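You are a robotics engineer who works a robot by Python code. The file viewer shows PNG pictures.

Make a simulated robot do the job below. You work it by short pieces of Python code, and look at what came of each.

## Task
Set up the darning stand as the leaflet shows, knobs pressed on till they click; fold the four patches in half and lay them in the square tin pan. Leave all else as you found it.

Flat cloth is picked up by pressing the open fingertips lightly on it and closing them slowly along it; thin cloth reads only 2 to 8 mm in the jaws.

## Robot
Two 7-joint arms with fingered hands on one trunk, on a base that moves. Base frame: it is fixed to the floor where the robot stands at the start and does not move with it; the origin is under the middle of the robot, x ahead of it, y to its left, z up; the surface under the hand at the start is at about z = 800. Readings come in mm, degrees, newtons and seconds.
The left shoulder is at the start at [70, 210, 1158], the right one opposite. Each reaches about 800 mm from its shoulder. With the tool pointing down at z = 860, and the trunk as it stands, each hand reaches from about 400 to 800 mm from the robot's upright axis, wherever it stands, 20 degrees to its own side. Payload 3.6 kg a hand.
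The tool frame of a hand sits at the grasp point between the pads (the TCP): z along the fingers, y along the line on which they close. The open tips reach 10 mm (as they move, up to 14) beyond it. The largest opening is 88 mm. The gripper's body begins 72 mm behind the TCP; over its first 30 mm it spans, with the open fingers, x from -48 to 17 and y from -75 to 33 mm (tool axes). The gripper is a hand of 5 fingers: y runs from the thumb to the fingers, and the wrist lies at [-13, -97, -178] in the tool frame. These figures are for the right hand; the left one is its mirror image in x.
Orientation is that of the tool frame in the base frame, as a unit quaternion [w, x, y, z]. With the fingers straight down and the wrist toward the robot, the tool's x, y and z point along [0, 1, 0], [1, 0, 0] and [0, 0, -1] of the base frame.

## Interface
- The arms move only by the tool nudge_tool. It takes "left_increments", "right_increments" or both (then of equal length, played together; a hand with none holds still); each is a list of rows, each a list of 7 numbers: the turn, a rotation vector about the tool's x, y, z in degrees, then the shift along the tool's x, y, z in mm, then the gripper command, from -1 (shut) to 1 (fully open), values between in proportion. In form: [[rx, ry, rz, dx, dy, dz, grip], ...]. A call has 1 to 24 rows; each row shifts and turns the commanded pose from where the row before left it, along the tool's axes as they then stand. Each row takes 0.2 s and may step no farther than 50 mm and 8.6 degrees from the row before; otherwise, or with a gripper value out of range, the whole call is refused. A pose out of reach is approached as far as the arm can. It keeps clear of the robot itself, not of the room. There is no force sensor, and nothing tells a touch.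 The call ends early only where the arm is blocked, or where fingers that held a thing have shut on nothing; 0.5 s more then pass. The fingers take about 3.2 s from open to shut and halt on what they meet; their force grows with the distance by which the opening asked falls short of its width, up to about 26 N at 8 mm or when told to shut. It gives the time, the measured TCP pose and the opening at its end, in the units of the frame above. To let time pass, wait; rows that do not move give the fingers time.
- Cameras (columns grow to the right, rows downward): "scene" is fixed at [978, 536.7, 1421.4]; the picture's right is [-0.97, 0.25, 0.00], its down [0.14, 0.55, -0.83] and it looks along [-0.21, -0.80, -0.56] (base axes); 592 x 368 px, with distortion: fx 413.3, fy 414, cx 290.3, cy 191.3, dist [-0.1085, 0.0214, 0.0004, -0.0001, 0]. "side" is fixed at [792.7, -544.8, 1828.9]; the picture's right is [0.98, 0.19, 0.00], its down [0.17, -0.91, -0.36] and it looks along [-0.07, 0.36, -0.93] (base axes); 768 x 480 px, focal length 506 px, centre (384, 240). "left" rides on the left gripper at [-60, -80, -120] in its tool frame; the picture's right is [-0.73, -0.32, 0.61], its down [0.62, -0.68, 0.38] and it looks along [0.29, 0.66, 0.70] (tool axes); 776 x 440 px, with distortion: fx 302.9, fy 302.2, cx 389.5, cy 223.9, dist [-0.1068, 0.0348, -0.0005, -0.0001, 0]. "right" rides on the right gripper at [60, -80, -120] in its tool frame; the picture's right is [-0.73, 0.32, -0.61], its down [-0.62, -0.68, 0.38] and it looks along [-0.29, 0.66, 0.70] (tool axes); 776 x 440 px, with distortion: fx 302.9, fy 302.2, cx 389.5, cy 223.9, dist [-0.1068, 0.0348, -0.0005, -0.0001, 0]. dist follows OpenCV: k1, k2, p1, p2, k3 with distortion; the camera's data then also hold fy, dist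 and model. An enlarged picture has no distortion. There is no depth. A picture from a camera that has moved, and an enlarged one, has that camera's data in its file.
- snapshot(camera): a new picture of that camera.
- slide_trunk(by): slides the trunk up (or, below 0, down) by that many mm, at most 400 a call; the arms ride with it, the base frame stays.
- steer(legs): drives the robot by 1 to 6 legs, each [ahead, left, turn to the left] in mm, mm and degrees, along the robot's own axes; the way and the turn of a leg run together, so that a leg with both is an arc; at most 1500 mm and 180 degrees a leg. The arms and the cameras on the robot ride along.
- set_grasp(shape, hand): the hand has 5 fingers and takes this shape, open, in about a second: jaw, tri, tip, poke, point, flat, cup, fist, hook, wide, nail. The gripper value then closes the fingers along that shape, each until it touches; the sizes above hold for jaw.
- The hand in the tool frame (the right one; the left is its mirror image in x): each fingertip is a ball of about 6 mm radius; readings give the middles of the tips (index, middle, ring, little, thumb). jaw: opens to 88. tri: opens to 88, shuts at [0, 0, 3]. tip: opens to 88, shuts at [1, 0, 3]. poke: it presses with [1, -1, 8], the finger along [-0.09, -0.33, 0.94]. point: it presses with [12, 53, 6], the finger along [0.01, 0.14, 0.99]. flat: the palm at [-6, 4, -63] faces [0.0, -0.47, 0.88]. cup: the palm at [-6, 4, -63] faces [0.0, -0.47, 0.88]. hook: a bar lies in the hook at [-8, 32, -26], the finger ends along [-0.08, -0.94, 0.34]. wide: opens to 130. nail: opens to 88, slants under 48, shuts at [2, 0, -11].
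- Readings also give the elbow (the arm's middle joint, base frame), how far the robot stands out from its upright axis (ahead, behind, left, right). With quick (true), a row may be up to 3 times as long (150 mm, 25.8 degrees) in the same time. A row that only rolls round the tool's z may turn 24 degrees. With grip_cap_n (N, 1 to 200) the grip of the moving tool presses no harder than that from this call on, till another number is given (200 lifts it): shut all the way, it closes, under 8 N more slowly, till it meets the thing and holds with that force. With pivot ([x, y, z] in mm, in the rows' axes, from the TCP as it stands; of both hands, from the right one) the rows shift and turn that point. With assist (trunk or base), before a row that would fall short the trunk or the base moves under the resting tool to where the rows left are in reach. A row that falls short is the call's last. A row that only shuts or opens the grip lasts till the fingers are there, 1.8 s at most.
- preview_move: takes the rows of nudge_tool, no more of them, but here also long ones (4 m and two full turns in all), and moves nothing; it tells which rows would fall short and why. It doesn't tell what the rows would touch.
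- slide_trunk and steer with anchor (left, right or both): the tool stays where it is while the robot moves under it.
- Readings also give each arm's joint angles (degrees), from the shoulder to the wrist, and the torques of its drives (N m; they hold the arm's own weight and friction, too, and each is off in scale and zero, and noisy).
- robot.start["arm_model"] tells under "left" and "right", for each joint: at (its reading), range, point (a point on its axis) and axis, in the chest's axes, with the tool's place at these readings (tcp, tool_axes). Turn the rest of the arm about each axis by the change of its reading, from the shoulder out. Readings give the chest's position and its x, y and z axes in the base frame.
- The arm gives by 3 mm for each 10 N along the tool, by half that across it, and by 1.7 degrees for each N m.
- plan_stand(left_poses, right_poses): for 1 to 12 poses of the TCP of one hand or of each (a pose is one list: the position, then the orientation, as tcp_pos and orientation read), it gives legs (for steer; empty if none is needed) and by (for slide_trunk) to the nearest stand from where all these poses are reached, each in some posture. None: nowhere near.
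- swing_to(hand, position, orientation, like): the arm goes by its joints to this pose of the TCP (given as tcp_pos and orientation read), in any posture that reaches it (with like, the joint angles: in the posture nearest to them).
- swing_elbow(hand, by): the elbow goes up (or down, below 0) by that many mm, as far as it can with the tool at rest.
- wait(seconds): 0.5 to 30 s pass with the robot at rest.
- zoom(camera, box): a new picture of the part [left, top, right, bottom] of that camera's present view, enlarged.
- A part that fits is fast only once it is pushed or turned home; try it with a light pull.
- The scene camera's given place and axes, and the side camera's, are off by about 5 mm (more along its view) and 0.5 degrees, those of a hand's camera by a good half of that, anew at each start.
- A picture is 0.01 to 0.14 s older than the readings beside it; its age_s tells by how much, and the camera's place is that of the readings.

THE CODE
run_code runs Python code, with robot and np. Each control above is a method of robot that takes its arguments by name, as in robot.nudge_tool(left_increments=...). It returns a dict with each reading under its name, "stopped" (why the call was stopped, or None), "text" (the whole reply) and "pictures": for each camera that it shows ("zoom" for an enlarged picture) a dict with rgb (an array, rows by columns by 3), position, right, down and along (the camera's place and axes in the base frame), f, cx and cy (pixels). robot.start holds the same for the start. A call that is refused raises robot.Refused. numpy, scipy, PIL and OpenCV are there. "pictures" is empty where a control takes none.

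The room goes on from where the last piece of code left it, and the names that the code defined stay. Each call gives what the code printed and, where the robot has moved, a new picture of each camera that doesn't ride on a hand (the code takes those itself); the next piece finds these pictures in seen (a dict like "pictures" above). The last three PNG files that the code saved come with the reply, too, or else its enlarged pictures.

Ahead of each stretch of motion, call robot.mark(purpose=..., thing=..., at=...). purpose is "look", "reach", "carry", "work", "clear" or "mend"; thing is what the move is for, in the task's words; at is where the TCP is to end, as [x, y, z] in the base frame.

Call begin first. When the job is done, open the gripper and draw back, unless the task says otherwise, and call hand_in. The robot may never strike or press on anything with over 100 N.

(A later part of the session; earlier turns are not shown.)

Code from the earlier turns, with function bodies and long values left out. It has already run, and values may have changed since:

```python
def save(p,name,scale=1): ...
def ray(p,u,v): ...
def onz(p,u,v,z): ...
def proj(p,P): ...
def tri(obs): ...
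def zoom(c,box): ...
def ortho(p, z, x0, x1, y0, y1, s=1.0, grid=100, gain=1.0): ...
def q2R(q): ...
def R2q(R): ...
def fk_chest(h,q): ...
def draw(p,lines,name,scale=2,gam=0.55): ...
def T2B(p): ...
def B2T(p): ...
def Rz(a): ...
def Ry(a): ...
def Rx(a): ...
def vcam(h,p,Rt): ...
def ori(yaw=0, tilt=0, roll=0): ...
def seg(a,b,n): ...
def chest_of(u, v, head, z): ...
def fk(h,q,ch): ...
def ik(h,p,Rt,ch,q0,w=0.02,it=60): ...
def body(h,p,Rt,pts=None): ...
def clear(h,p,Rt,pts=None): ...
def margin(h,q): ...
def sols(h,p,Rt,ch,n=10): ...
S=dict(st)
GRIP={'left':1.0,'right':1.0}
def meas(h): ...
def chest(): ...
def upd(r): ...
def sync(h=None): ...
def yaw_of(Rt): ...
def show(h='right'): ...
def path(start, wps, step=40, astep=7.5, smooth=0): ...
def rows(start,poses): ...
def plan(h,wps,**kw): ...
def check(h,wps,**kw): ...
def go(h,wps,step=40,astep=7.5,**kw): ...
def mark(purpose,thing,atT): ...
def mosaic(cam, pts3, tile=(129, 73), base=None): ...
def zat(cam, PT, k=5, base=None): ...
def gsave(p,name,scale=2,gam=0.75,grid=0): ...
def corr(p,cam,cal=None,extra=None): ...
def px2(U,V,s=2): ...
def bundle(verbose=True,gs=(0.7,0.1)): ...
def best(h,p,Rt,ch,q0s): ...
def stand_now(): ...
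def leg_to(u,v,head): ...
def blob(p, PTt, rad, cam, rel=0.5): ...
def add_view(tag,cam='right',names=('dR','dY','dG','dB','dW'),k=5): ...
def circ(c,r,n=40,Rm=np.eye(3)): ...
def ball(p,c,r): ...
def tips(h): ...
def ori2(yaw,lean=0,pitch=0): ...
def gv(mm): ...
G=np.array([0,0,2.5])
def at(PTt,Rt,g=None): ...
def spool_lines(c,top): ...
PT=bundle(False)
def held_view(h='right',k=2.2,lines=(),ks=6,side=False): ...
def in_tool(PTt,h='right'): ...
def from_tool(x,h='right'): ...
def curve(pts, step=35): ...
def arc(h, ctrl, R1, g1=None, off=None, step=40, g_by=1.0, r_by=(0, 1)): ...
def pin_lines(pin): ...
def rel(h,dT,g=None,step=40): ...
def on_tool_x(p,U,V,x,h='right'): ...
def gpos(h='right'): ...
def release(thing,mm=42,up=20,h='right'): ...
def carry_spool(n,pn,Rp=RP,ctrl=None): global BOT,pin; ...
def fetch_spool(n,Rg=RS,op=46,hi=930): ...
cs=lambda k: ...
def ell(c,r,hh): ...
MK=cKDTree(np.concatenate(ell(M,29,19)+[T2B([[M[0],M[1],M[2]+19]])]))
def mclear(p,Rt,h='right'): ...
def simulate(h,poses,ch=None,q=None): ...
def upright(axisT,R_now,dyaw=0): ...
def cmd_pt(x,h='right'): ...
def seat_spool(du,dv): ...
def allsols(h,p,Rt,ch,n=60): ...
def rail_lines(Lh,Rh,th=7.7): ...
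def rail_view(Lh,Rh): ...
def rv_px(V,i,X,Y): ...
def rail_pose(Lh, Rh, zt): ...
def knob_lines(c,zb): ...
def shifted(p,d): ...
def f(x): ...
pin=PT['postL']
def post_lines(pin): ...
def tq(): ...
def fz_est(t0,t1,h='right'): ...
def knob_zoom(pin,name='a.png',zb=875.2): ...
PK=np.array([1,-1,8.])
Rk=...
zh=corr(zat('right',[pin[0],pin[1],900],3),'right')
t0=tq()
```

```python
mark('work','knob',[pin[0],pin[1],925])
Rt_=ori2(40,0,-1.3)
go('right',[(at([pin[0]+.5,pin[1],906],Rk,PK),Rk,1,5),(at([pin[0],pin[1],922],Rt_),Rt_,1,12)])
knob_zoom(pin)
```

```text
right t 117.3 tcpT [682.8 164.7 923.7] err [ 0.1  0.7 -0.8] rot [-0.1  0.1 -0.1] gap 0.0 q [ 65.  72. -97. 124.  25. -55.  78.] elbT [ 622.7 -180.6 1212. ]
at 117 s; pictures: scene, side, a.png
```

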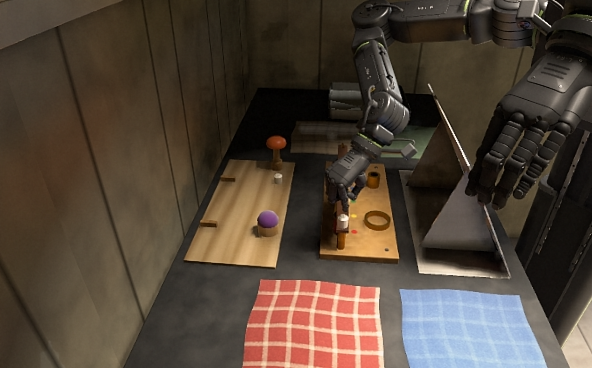

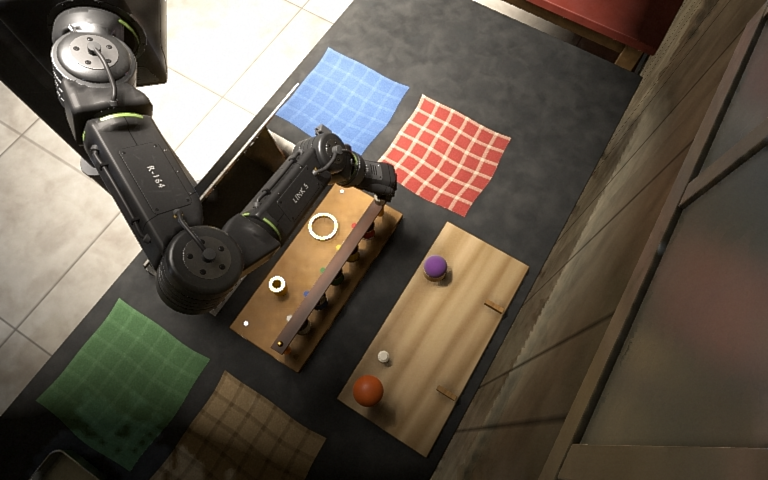

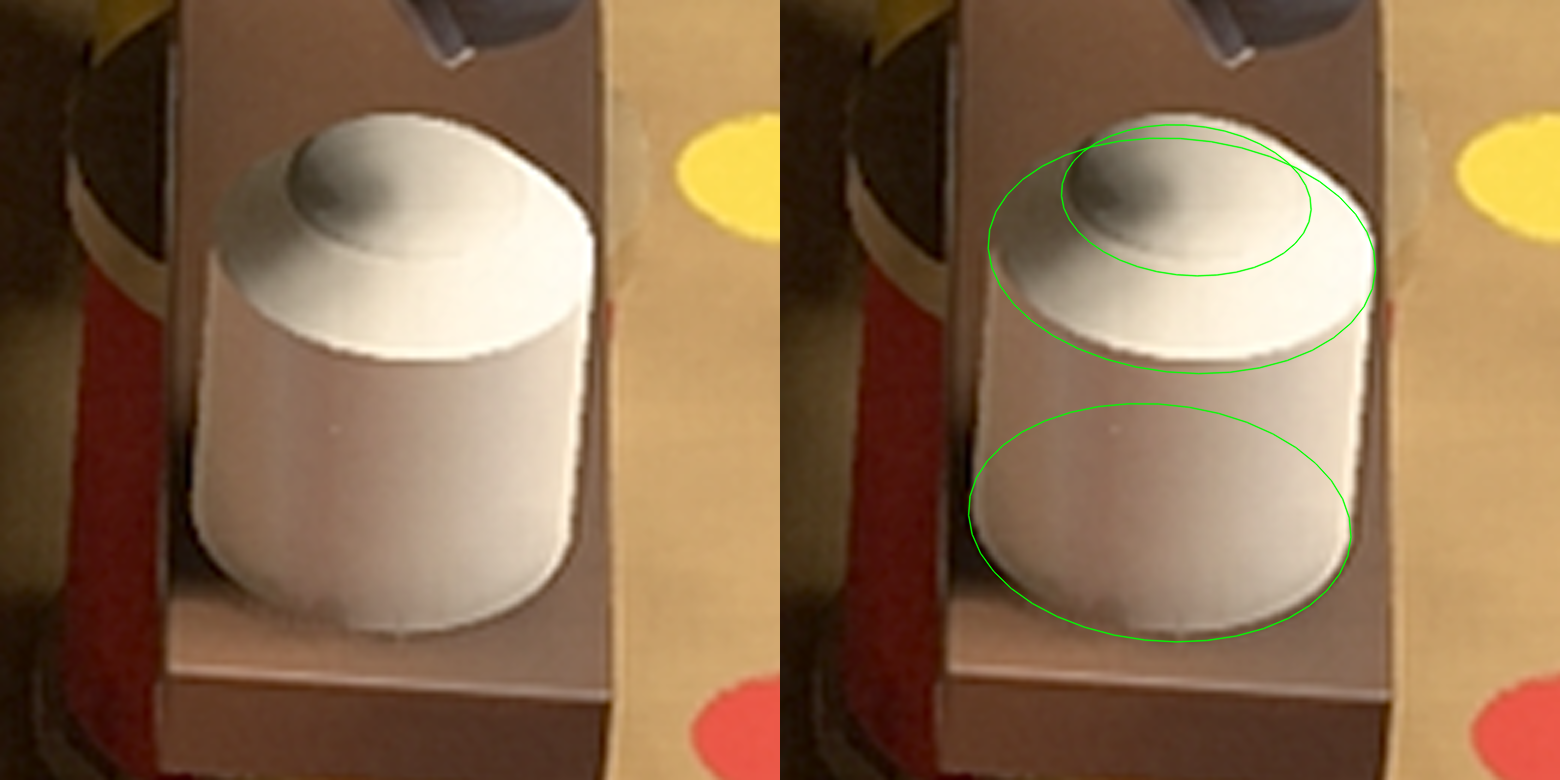

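```python
def pull_test(pin,Rt_):
    r=upd(robot.set_grasp(shape='tri',hand='right'));GRIP['right']=1.0
    go('right',[(at([pin[0],pin[1],904],Rt_),Rt_,gv(50),6),(at([pin[0],pin[1],892],Rt_),Rt_,gv(30),4),(at([pin[0],pin[1],892],Rt_),Rt_,-1)],grip_cap_n=4)
    print(S['right_fingertips']);t0=tq();z0=meas('right')[0][2]
    go('right',[rel('right',[0,0,3],step=1.5)]);print('rose',meas('right')[0][2]-z0,fz_est(t0,tq()),S['right_fingertips'])
    knob_zoom(pin)
pull_test(pin,Rt_)
```

```text
right t 121.6 tcpT [682.9 164.5 893.7] err [ 0.2  0.6 -0.8] rot [-0.1  0.1 -0.1] gap 15.1 q [ 61.  69. -97. 120.  20. -52.  81.] elbT [ 623.4 -174.  1199. ]
[[6.9, 12.3, 3.8], [-6.9, 13.9, 2.7], [-20.0, -5.7, -51.4], [-31.2, -7.0, -55.9], [0.0, -15.6, 3.7]]
right t 122.3 tcpT [682.8 164.3 894.6] err [ 0.1  0.3 -2.9] rot [-0.1  0.1 -0.1] gap 16.6 q [ 61.  70. -97. 120.  21. -53.  80.] elbT [ 623.4 -174.  1200. ]
rose 0.8999999999999773 [ 0.3  1.6 -6.3] [[8.6, 12.4, 3.2], [-6.9, 13.9, 2.7], [-20.7, -5.7, -51.2], [-30.9, -5.7, -57.1], [-0.2, -14.0, 1.5]]
at 122 s; pictures: scene, side, a.png
```

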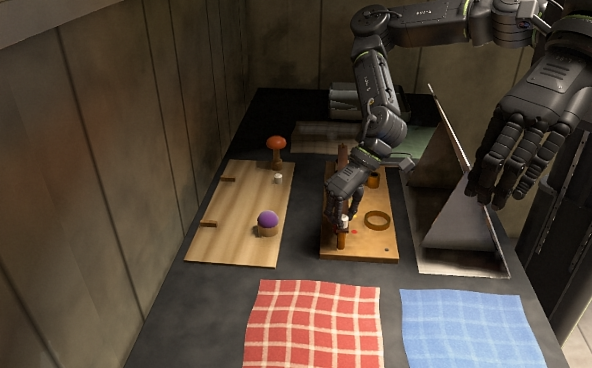

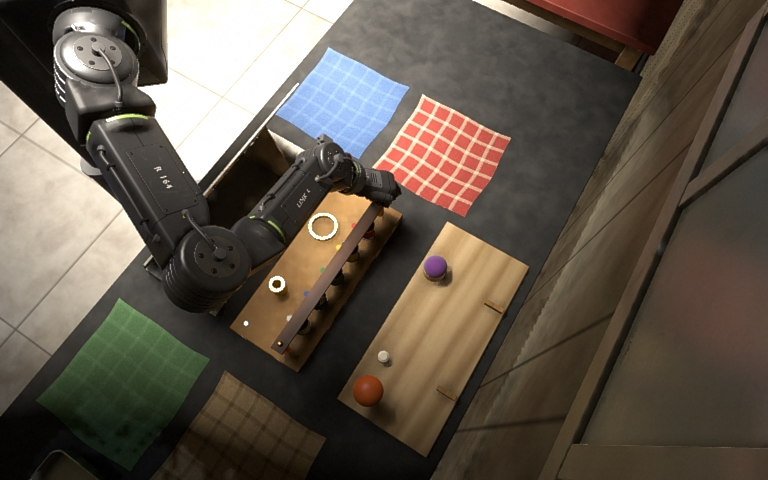

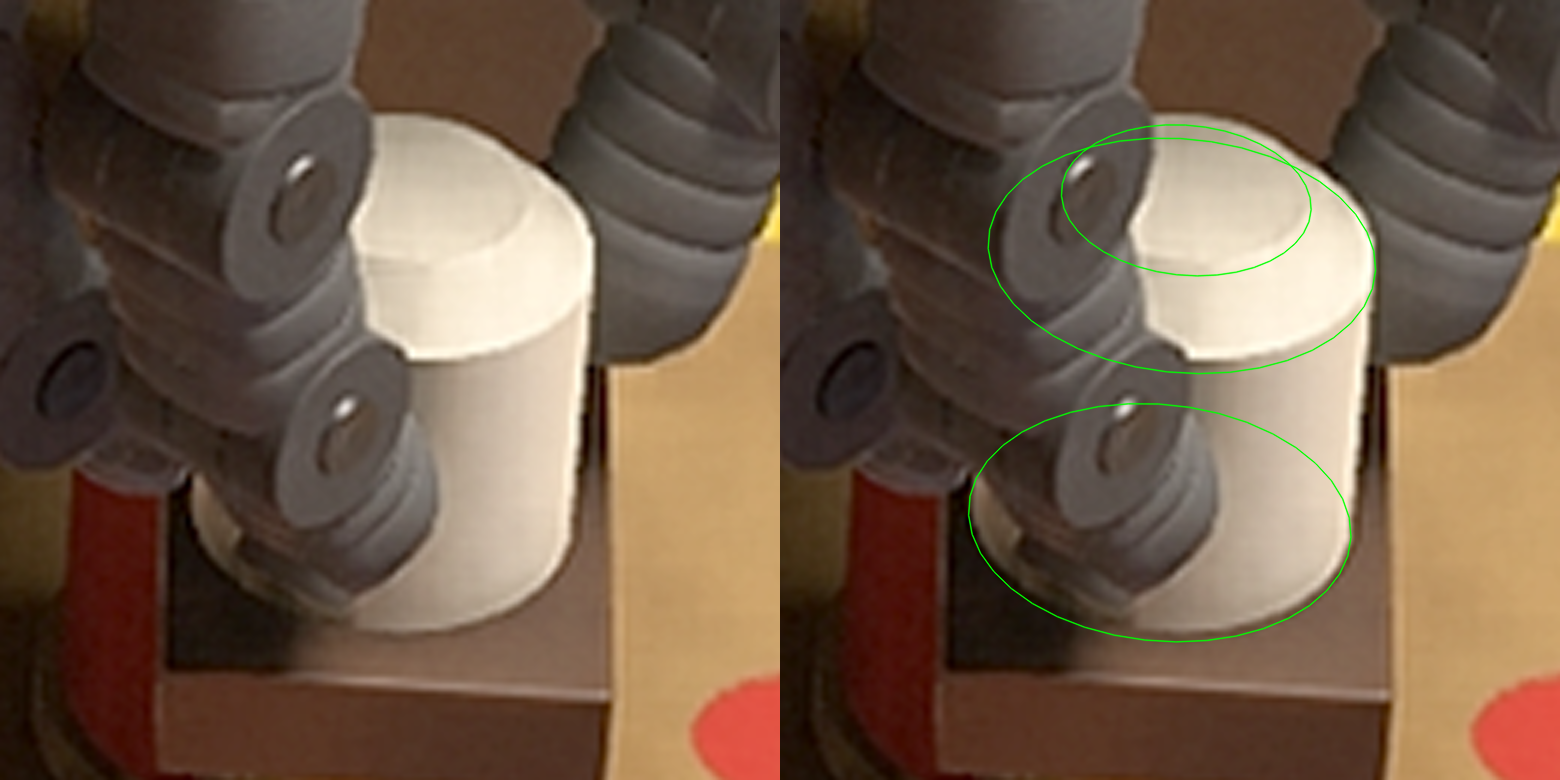

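```python
mark('clear','knob',[pin[0],pin[1],920])
go('right',[rel('right',[0,0,-1],gv(34))])
RK2=ori2(12,19,-1.3);k=PT['knobR'];a=gpos()
HP=np.array([[-48,y,z] for y in (-45,-10,12,35) for z in (-35,-55,-75,-95) if not(y<-20 and z>-70)])
def fine(p,Rt): return MK.query(p+HP@Rt.T)[0].min()
w=arc('right',[[a[0],a[1],950],[a[0]+20,a[1]-10,950],[k[0],k[1]+45,935],[k[0],k[1]+10,900],[k[0],k[1],846]],RK2,gv(36),off=G,r_by=(0.12,0.8),step=36)
w+=[(at([k[0],k[1],831],RK2),RK2,gv(36),16),(at([k[0],k[1],820.5],RK2),RK2,gv(35),7)]
print([B2T(x[0]).round().tolist() for x in w],[round(fine(x[0],x[1])) for x in w]);MUSH_ON=False;check('right',w)
print([round(mclear(x[0],x[1])) for x in w])
```

```text
right t 123.9 tcpT [683.  164.3 895.7] err [ 0.3  0.4 -0.8] rot [-0.1  0.1 -0.1] gap 33.1 q [ 61.  70. -97. 120.  21. -53.  80.] elbT [ 623.4 -174.  1200. ]
[[684.0, 163.0, 911.0], [691.0, 156.0, 928.0], [706.0, 138.0, 937.0], [723.0, 116.0, 940.0], [742.0, 91.0, 940.0], [761.0, 64.0, 938.0], [780.0, 36.0, 933.0], [799.0, 9.0, 927.0], [816.0, -18.0, 920.0], [830.0, -44.0, 910.0], [842.0, -66.0, 897.0], [850.0, -84.0, 881.0], [852.0, -93.0, 863.0], [852.0, -97.0, 848.0], [852.0, -97.0, 833.0], [852.0, -97.0, 823.0]] [309, 303, 284, 261, 234, 206, 177, 149, 121, 95, 69, 44, 25, 16, 16, 19]
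17 rows {'clear': 81, 'margin': 21, 'err': np.float64(0.0), 'q': array([  56.,   77., -103.,   86.,   19.,  -42.,   85.]), 'elbow': array([ 603., -213., 1209.])}
every row is in reach
[316, 312, 295, 273, 242, 209, 176, 143, 112, 83, 59, 42, 35, 28, 25, 23]
at 124 s; pictures: scene, side
```

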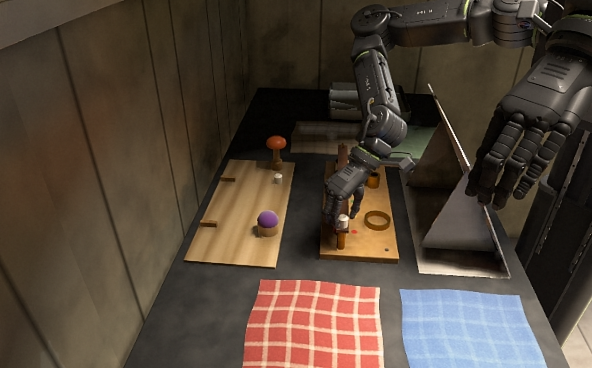

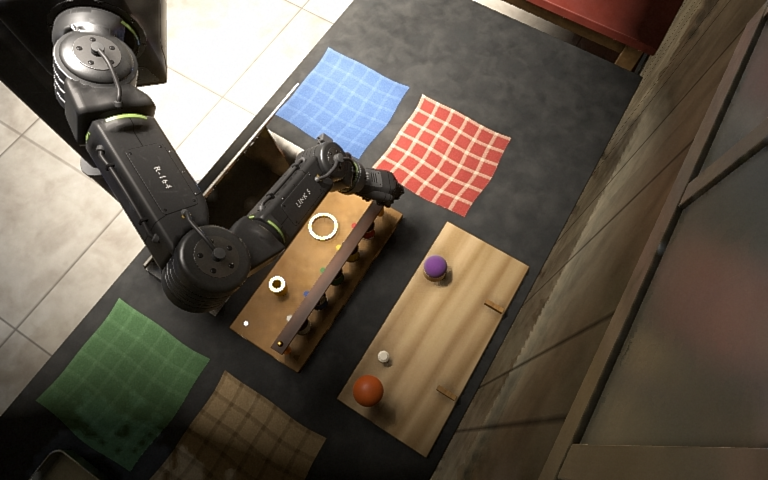

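```python
MUSH_ON=True
mark('reach','knob',B2T(w[-1][0]));go('right',w+[(w[-1][0],RK2,-1)],grip_cap_n=7);print(S['right_fingertips'])
zh,zs=held_view(k=3,lines=knob_lines(k,k[2]-23.8))
```

```text
right t 130.3 tcpT [852.6 -96.7 823. ] err [0.3 0.5 0.1] rot [ 0.1 -0.3  0.1] gap 16.2 q [  56.   78. -104.   87.   19.  -42.   85.] elbT [ 601.7 -215.4 1210. ]
[[6.7, 12.3, 2.7], [-7.6, 12.0, 3.2], [-21.1, -5.7, -53.7], [-30.8, -4.8, -58.3], [-0.4, -15.1, 2.2]]
at 130 s; pictures: scene, side, b.png, a.png
```

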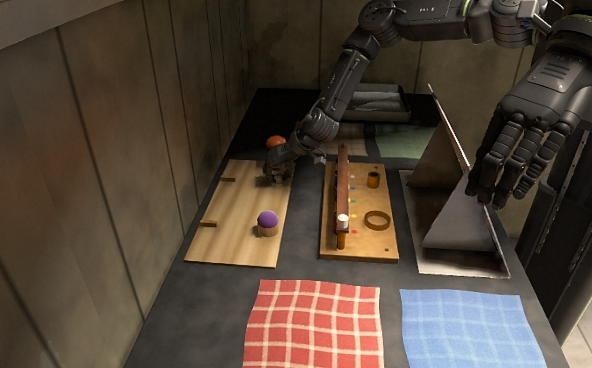

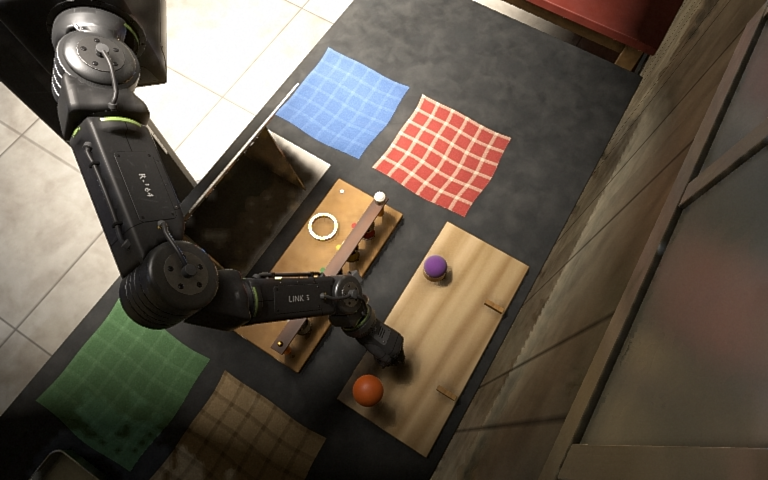

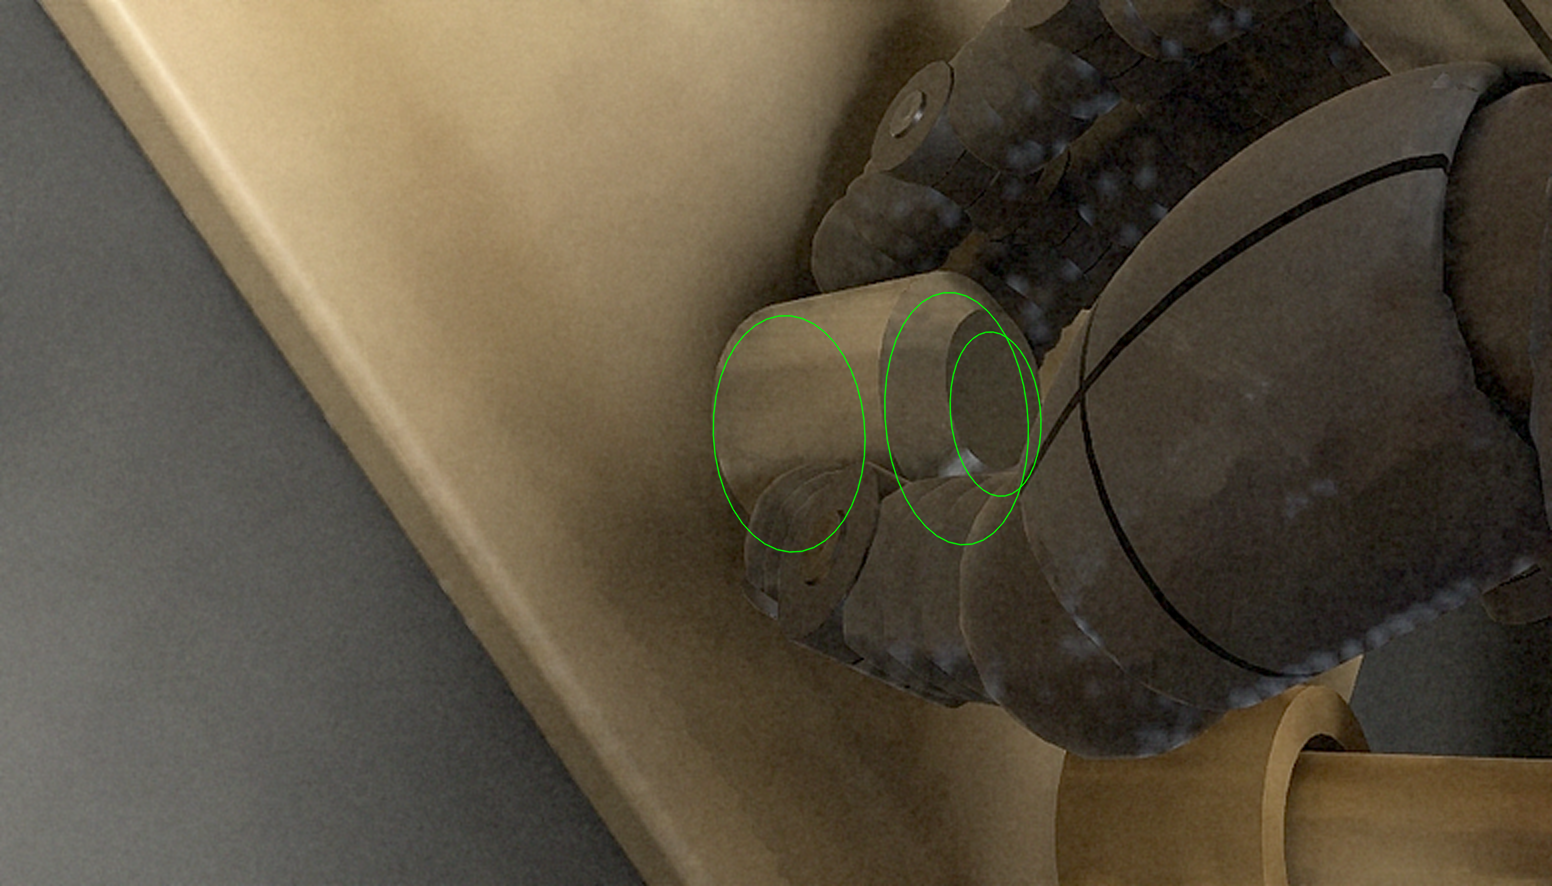

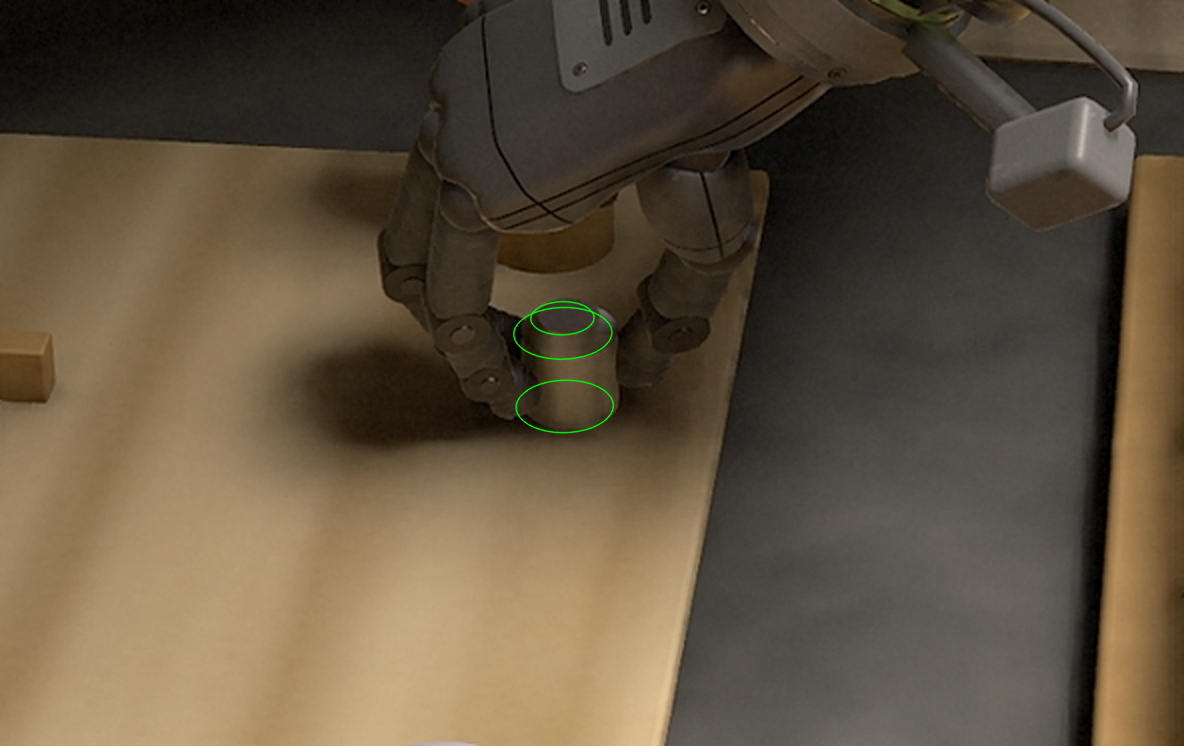

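```python
BOT=in_tool([k[0]-1.2,k[1],k[2]-23.8]);print(BOT)
pin=PT['postR'];Rp=ori2(35,19,-1.3)
w=arc('right',[[k[0]-5,k[1]+8,890],[k[0]-50,k[1]+15,925],[pin[0]+20,pin[1]+30,925],[pin[0],pin[1],915],[pin[0],pin[1],pin[2]+4]],Rp,off=BOT,r_by=(0.3,0.9),step=34)
print([B2T(x[0]+x[1]@BOT).round().tolist() for x in w],[round(fine(x[0],x[1])) for x in w]);check('right',w)
assert min(fine(x[0],x[1]) for x in w)>12
mark('carry','knob',B2T(at([pin[0],pin[1],877],Rp,BOT)));go('right',w);print(S['right_fingertips'])
b=from_tool(BOT);print(b-pin)
zh,zs=held_view(k=3,lines=knob_lines(pin,b[2])+post_lines(pin))
zd=corr(zat('side',pin,6),'side');draw(zd,knob_lines(pin,b[2])+post_lines(pin),'c.png')
```

```text
[ 4.8 -2.  16.8]
[[850.0, -97.0, 820.0], [846.0, -95.0, 840.0], [836.0, -95.0, 863.0], [819.0, -98.0, 885.0], [794.0, -107.0, 901.0], [768.0, -120.0, 911.0], [742.0, -136.0, 915.0], [719.0, -152.0, 916.0], [699.0, -168.0, 913.0], [685.0, -181.0, 905.0], [681.0, -186.0, 893.0]] [16, 23, 40, 58, 73, 86, 100, 113, 124, 130, 128]
11 rows {'clear': 46, 'margin': 18, 'err': np.float64(0.0), 'q': array([  67.,  120., -122.,  124.,  -10.,  -26.,   77.]), 'elbow': array([ 440., -335., 1306.]), 'mush': 27}
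every row is in reach
right t 133.1 tcpT [ 681.7 -184.2  910.6] err [-0.2  0.1  0.4] rot [-0.2 -0.1 -0.3] gap 16.2 q [  66.  120. -121.  125.  -10.  -27.   77.] elbT [ 437.6 -335.5 1307. ]
[[6.7, 12.3, 2.7], [-7.6, 12.0, 3.2], [-20.3, -3.6, -55.4], [-30.9, -5.4, -59.7], [-0.4, -15.1, 2.2]]
[-0.2  0.1  4.4]
at 133 s; pictures: scene, side, b.png, a.png, c.png
```

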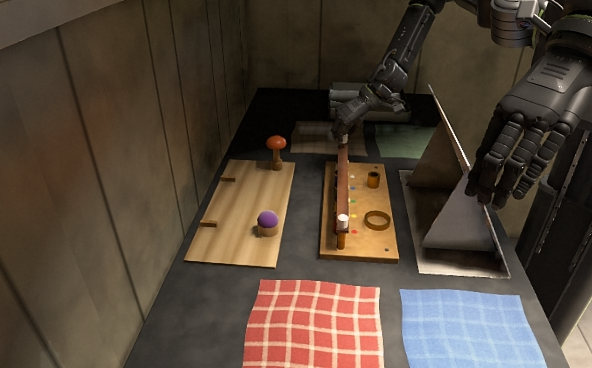

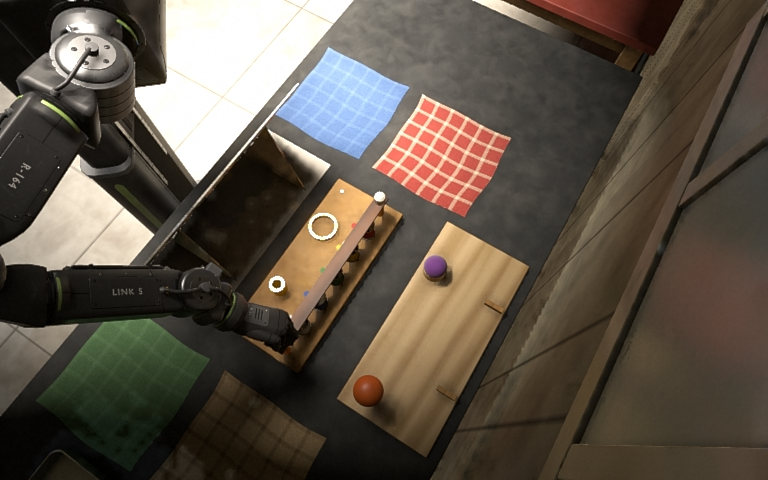

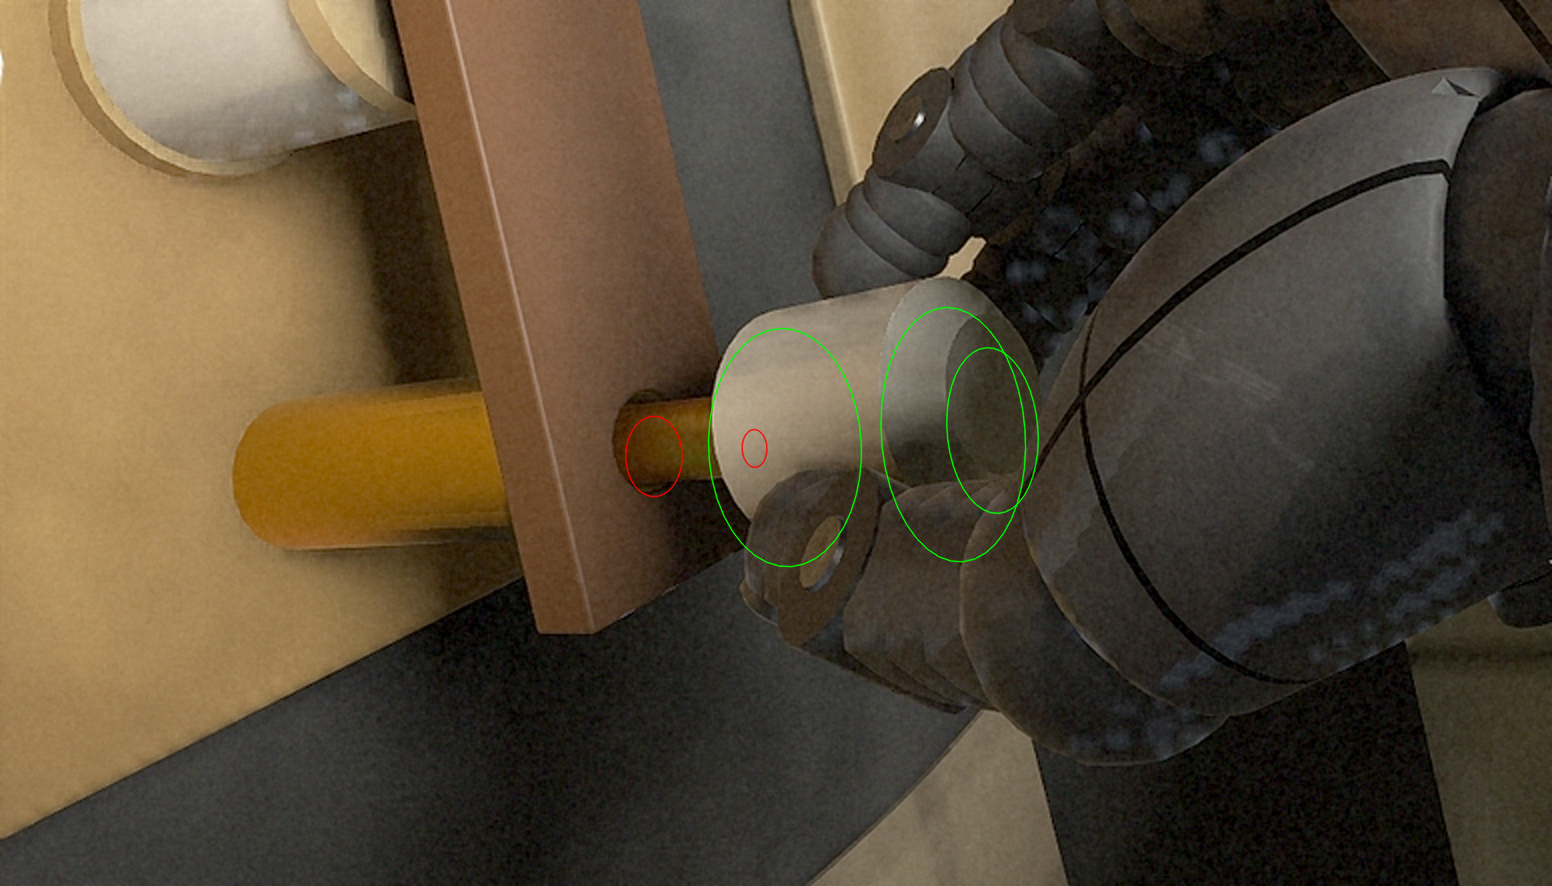

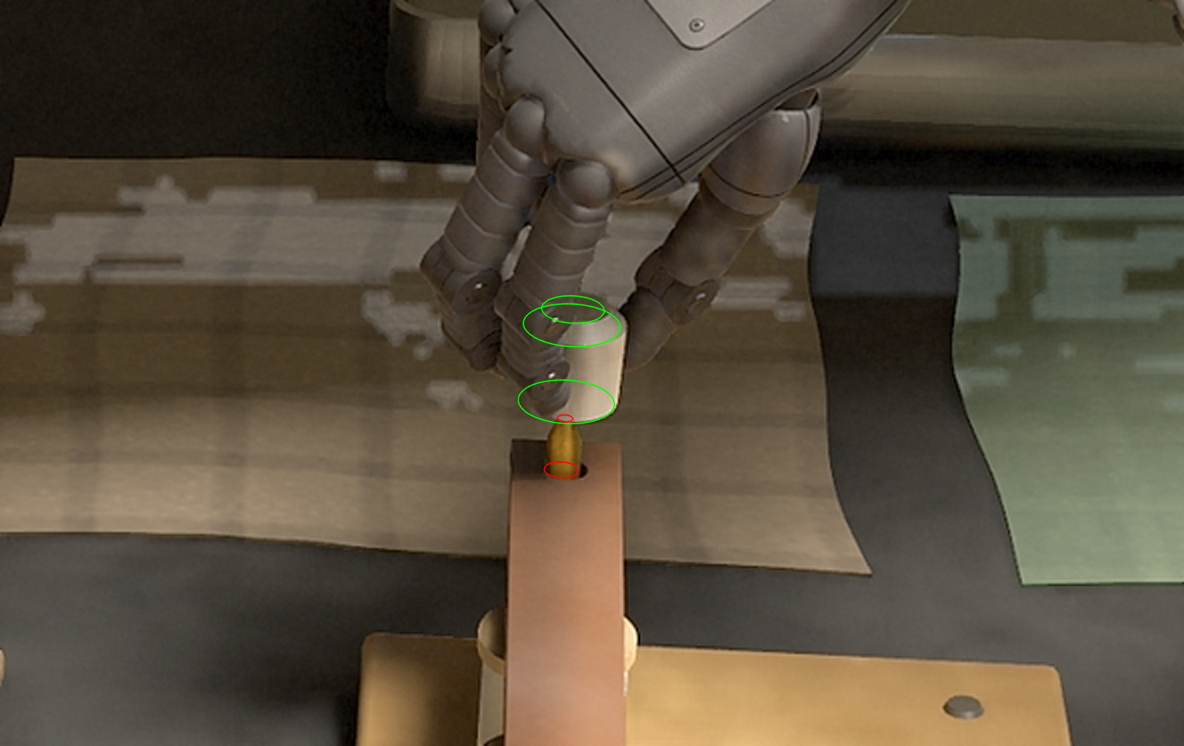

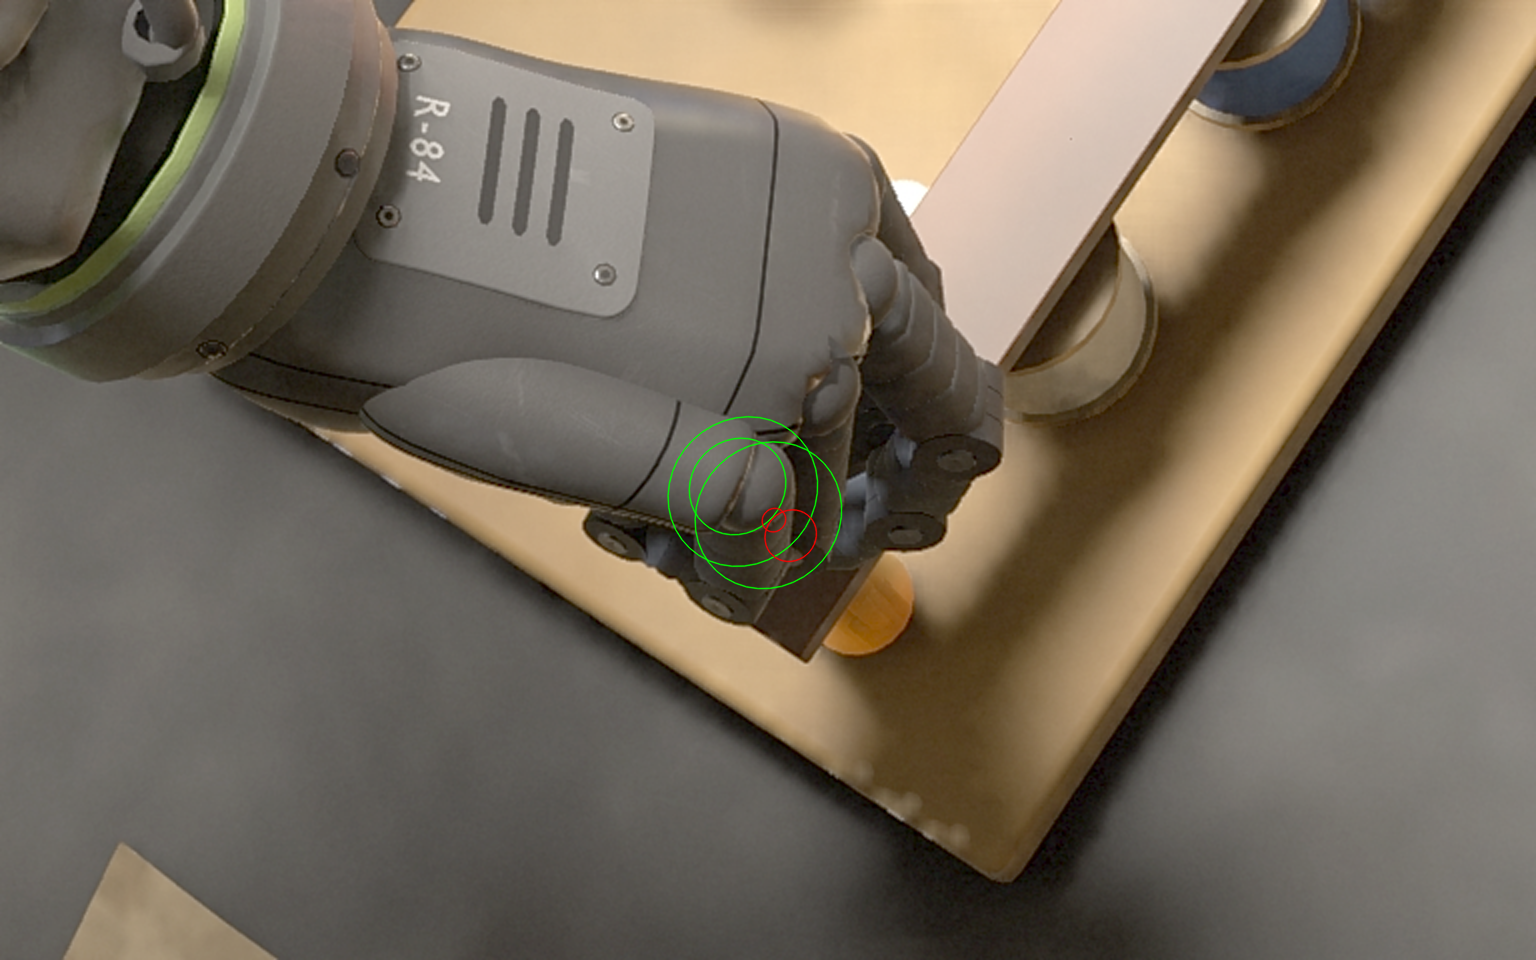

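```python
t0=tq();dz=cmd_pt(BOT)[2]-876.5
go('right',[rel('right',[0.6,-0.7,-3],step=3),rel('right',[0.7,-0.9,-dz],step=3)]);print(S['right_fingertips'],fz_est(t0,tq()),from_tool(BOT))
zh,zs=held_view(k=3,lines=knob_lines(pin,877.4));knob_zoom(pin)
```

```text
right t 134.8 tcpT [ 682.3 -185.2  894.4] err [-0.3  0.1  0.4] rot [-0.2  0.1 -0.3] gap 14.8 q [  70.  119. -126.  122.  -13.  -27.   79.] elbT [ 444.  -335.2 1294. ]
[[6.7, 12.3, 2.7], [-7.6, 12.0, 3.2], [-20.3, -3.6, -55.4], [-30.9, -5.4, -59.7], [0.2, -16.1, 3.4]] [-1.9 -1.   3.5] [ 681.6 -186.9  876.9]
at 135 s; pictures: scene, side, b.png, a.png
```

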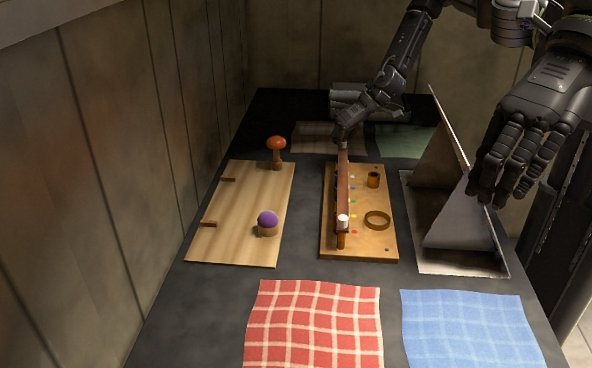

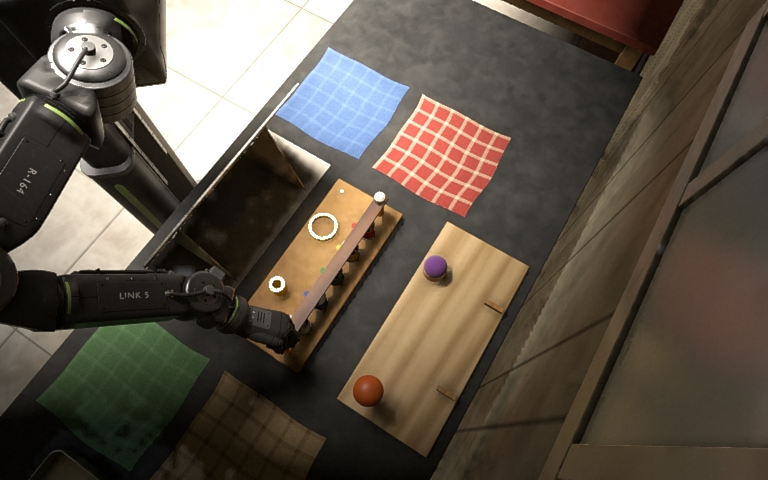

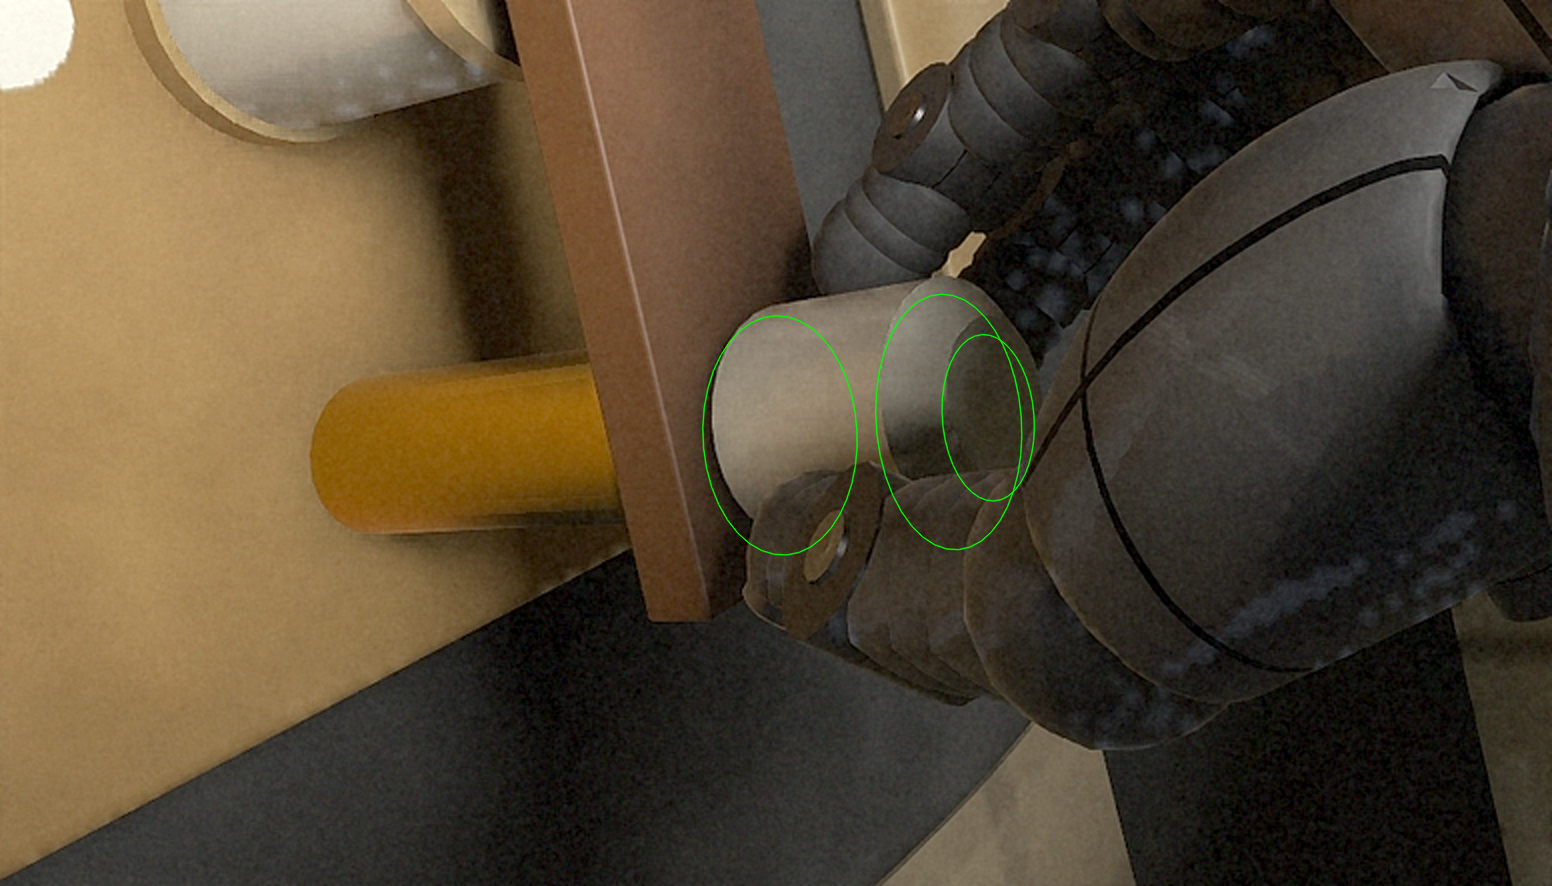

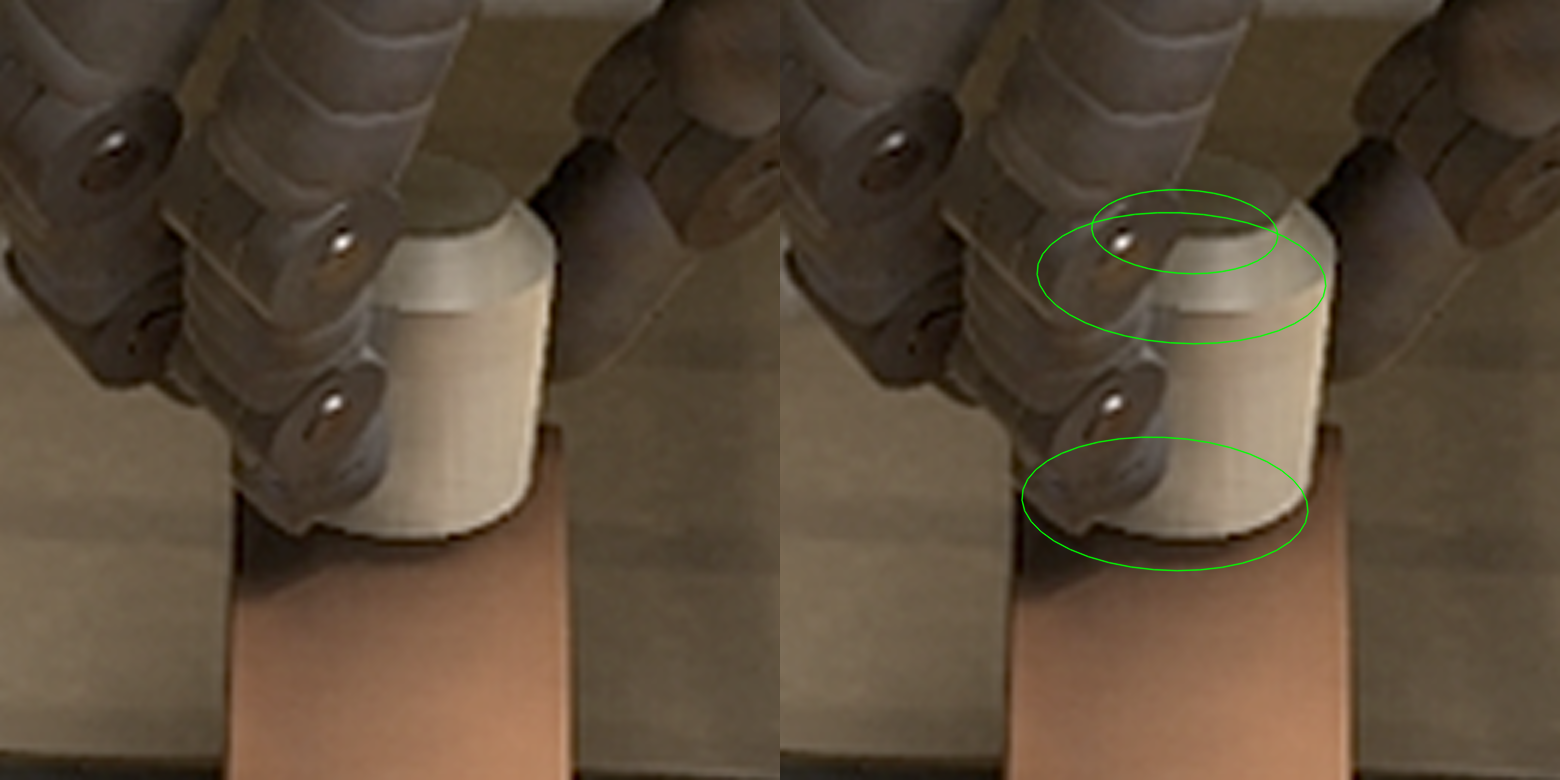

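```python
mark('work','knob',B2T(at([pin[0],pin[1],902],Rk,PK)))
go('right',[rel('right',[0,0,0],gv(34))])
w=[rel('right',[0,0,18],step=9),(at([pin[0]+1.4,pin[1]-.3,920],Rk,PK),Rk,gv(34),15)]
check('right',w);go('right',w)
r=upd(robot.set_grasp(shape='poke',hand='right'));GRIP['right']=1.0
go('right',[(at([pin[0]+1.4,pin[1]-.3,907],Rk,PK),Rk,1,4.5)]);t0=tq();print(S['right_fingertips'])
knob_zoom(pin);zh=corr(zat('right',[pin[0],pin[1],900],3),'right');draw(zh,knob_lines(pin,877.4),'b.png')
```

```text
right t 136.7 tcpT [ 682.2 -185.2  894.3] err [-0.4  0.1  0.3] rot [-0.2  0.1 -0.3] gap 33.1 q [  70.  119. -126.  122.  -13.  -27.   79.] elbT [ 444.  -335.2 1294. ]
6 rows {'clear': 43, 'margin': 20, 'err': np.float64(0.0), 'q': array([  76.,  127., -123.,  110.,  -12.,   15.,   80.]), 'elbow': array([ 402., -346., 1291.]), 'mush': 86}
every row is in reach
right t 138.5 tcpT [ 682.3 -187.6  928.5] err [-0.7 -0.3  0.4] rot [ 0.  -0.3  0.1] gap 33.1 q [  76.  127. -123.  110.  -11.   15.   79.] elbT [ 398.5 -345.  1292. ]
right t 141.2 tcpT [ 682.5 -187.4  915.1] err [-0.4 -0.1  0. ] rot [ 0.  -0.3  0.1] gap 0.0 q [  80.  127. -126.  109.  -11.   14.   77.] elbT [ 400.7 -345.2 1281. ]
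[[1.8, 0.8, 2.1], [-8.3, -3.5, -39.2], [-21.4, -5.8, -45.8], [-32.1, -8.6, -50.9], [4.2, -2.3, -33.4]]
at 141 s; pictures: scene, side, a.png, b.png
```

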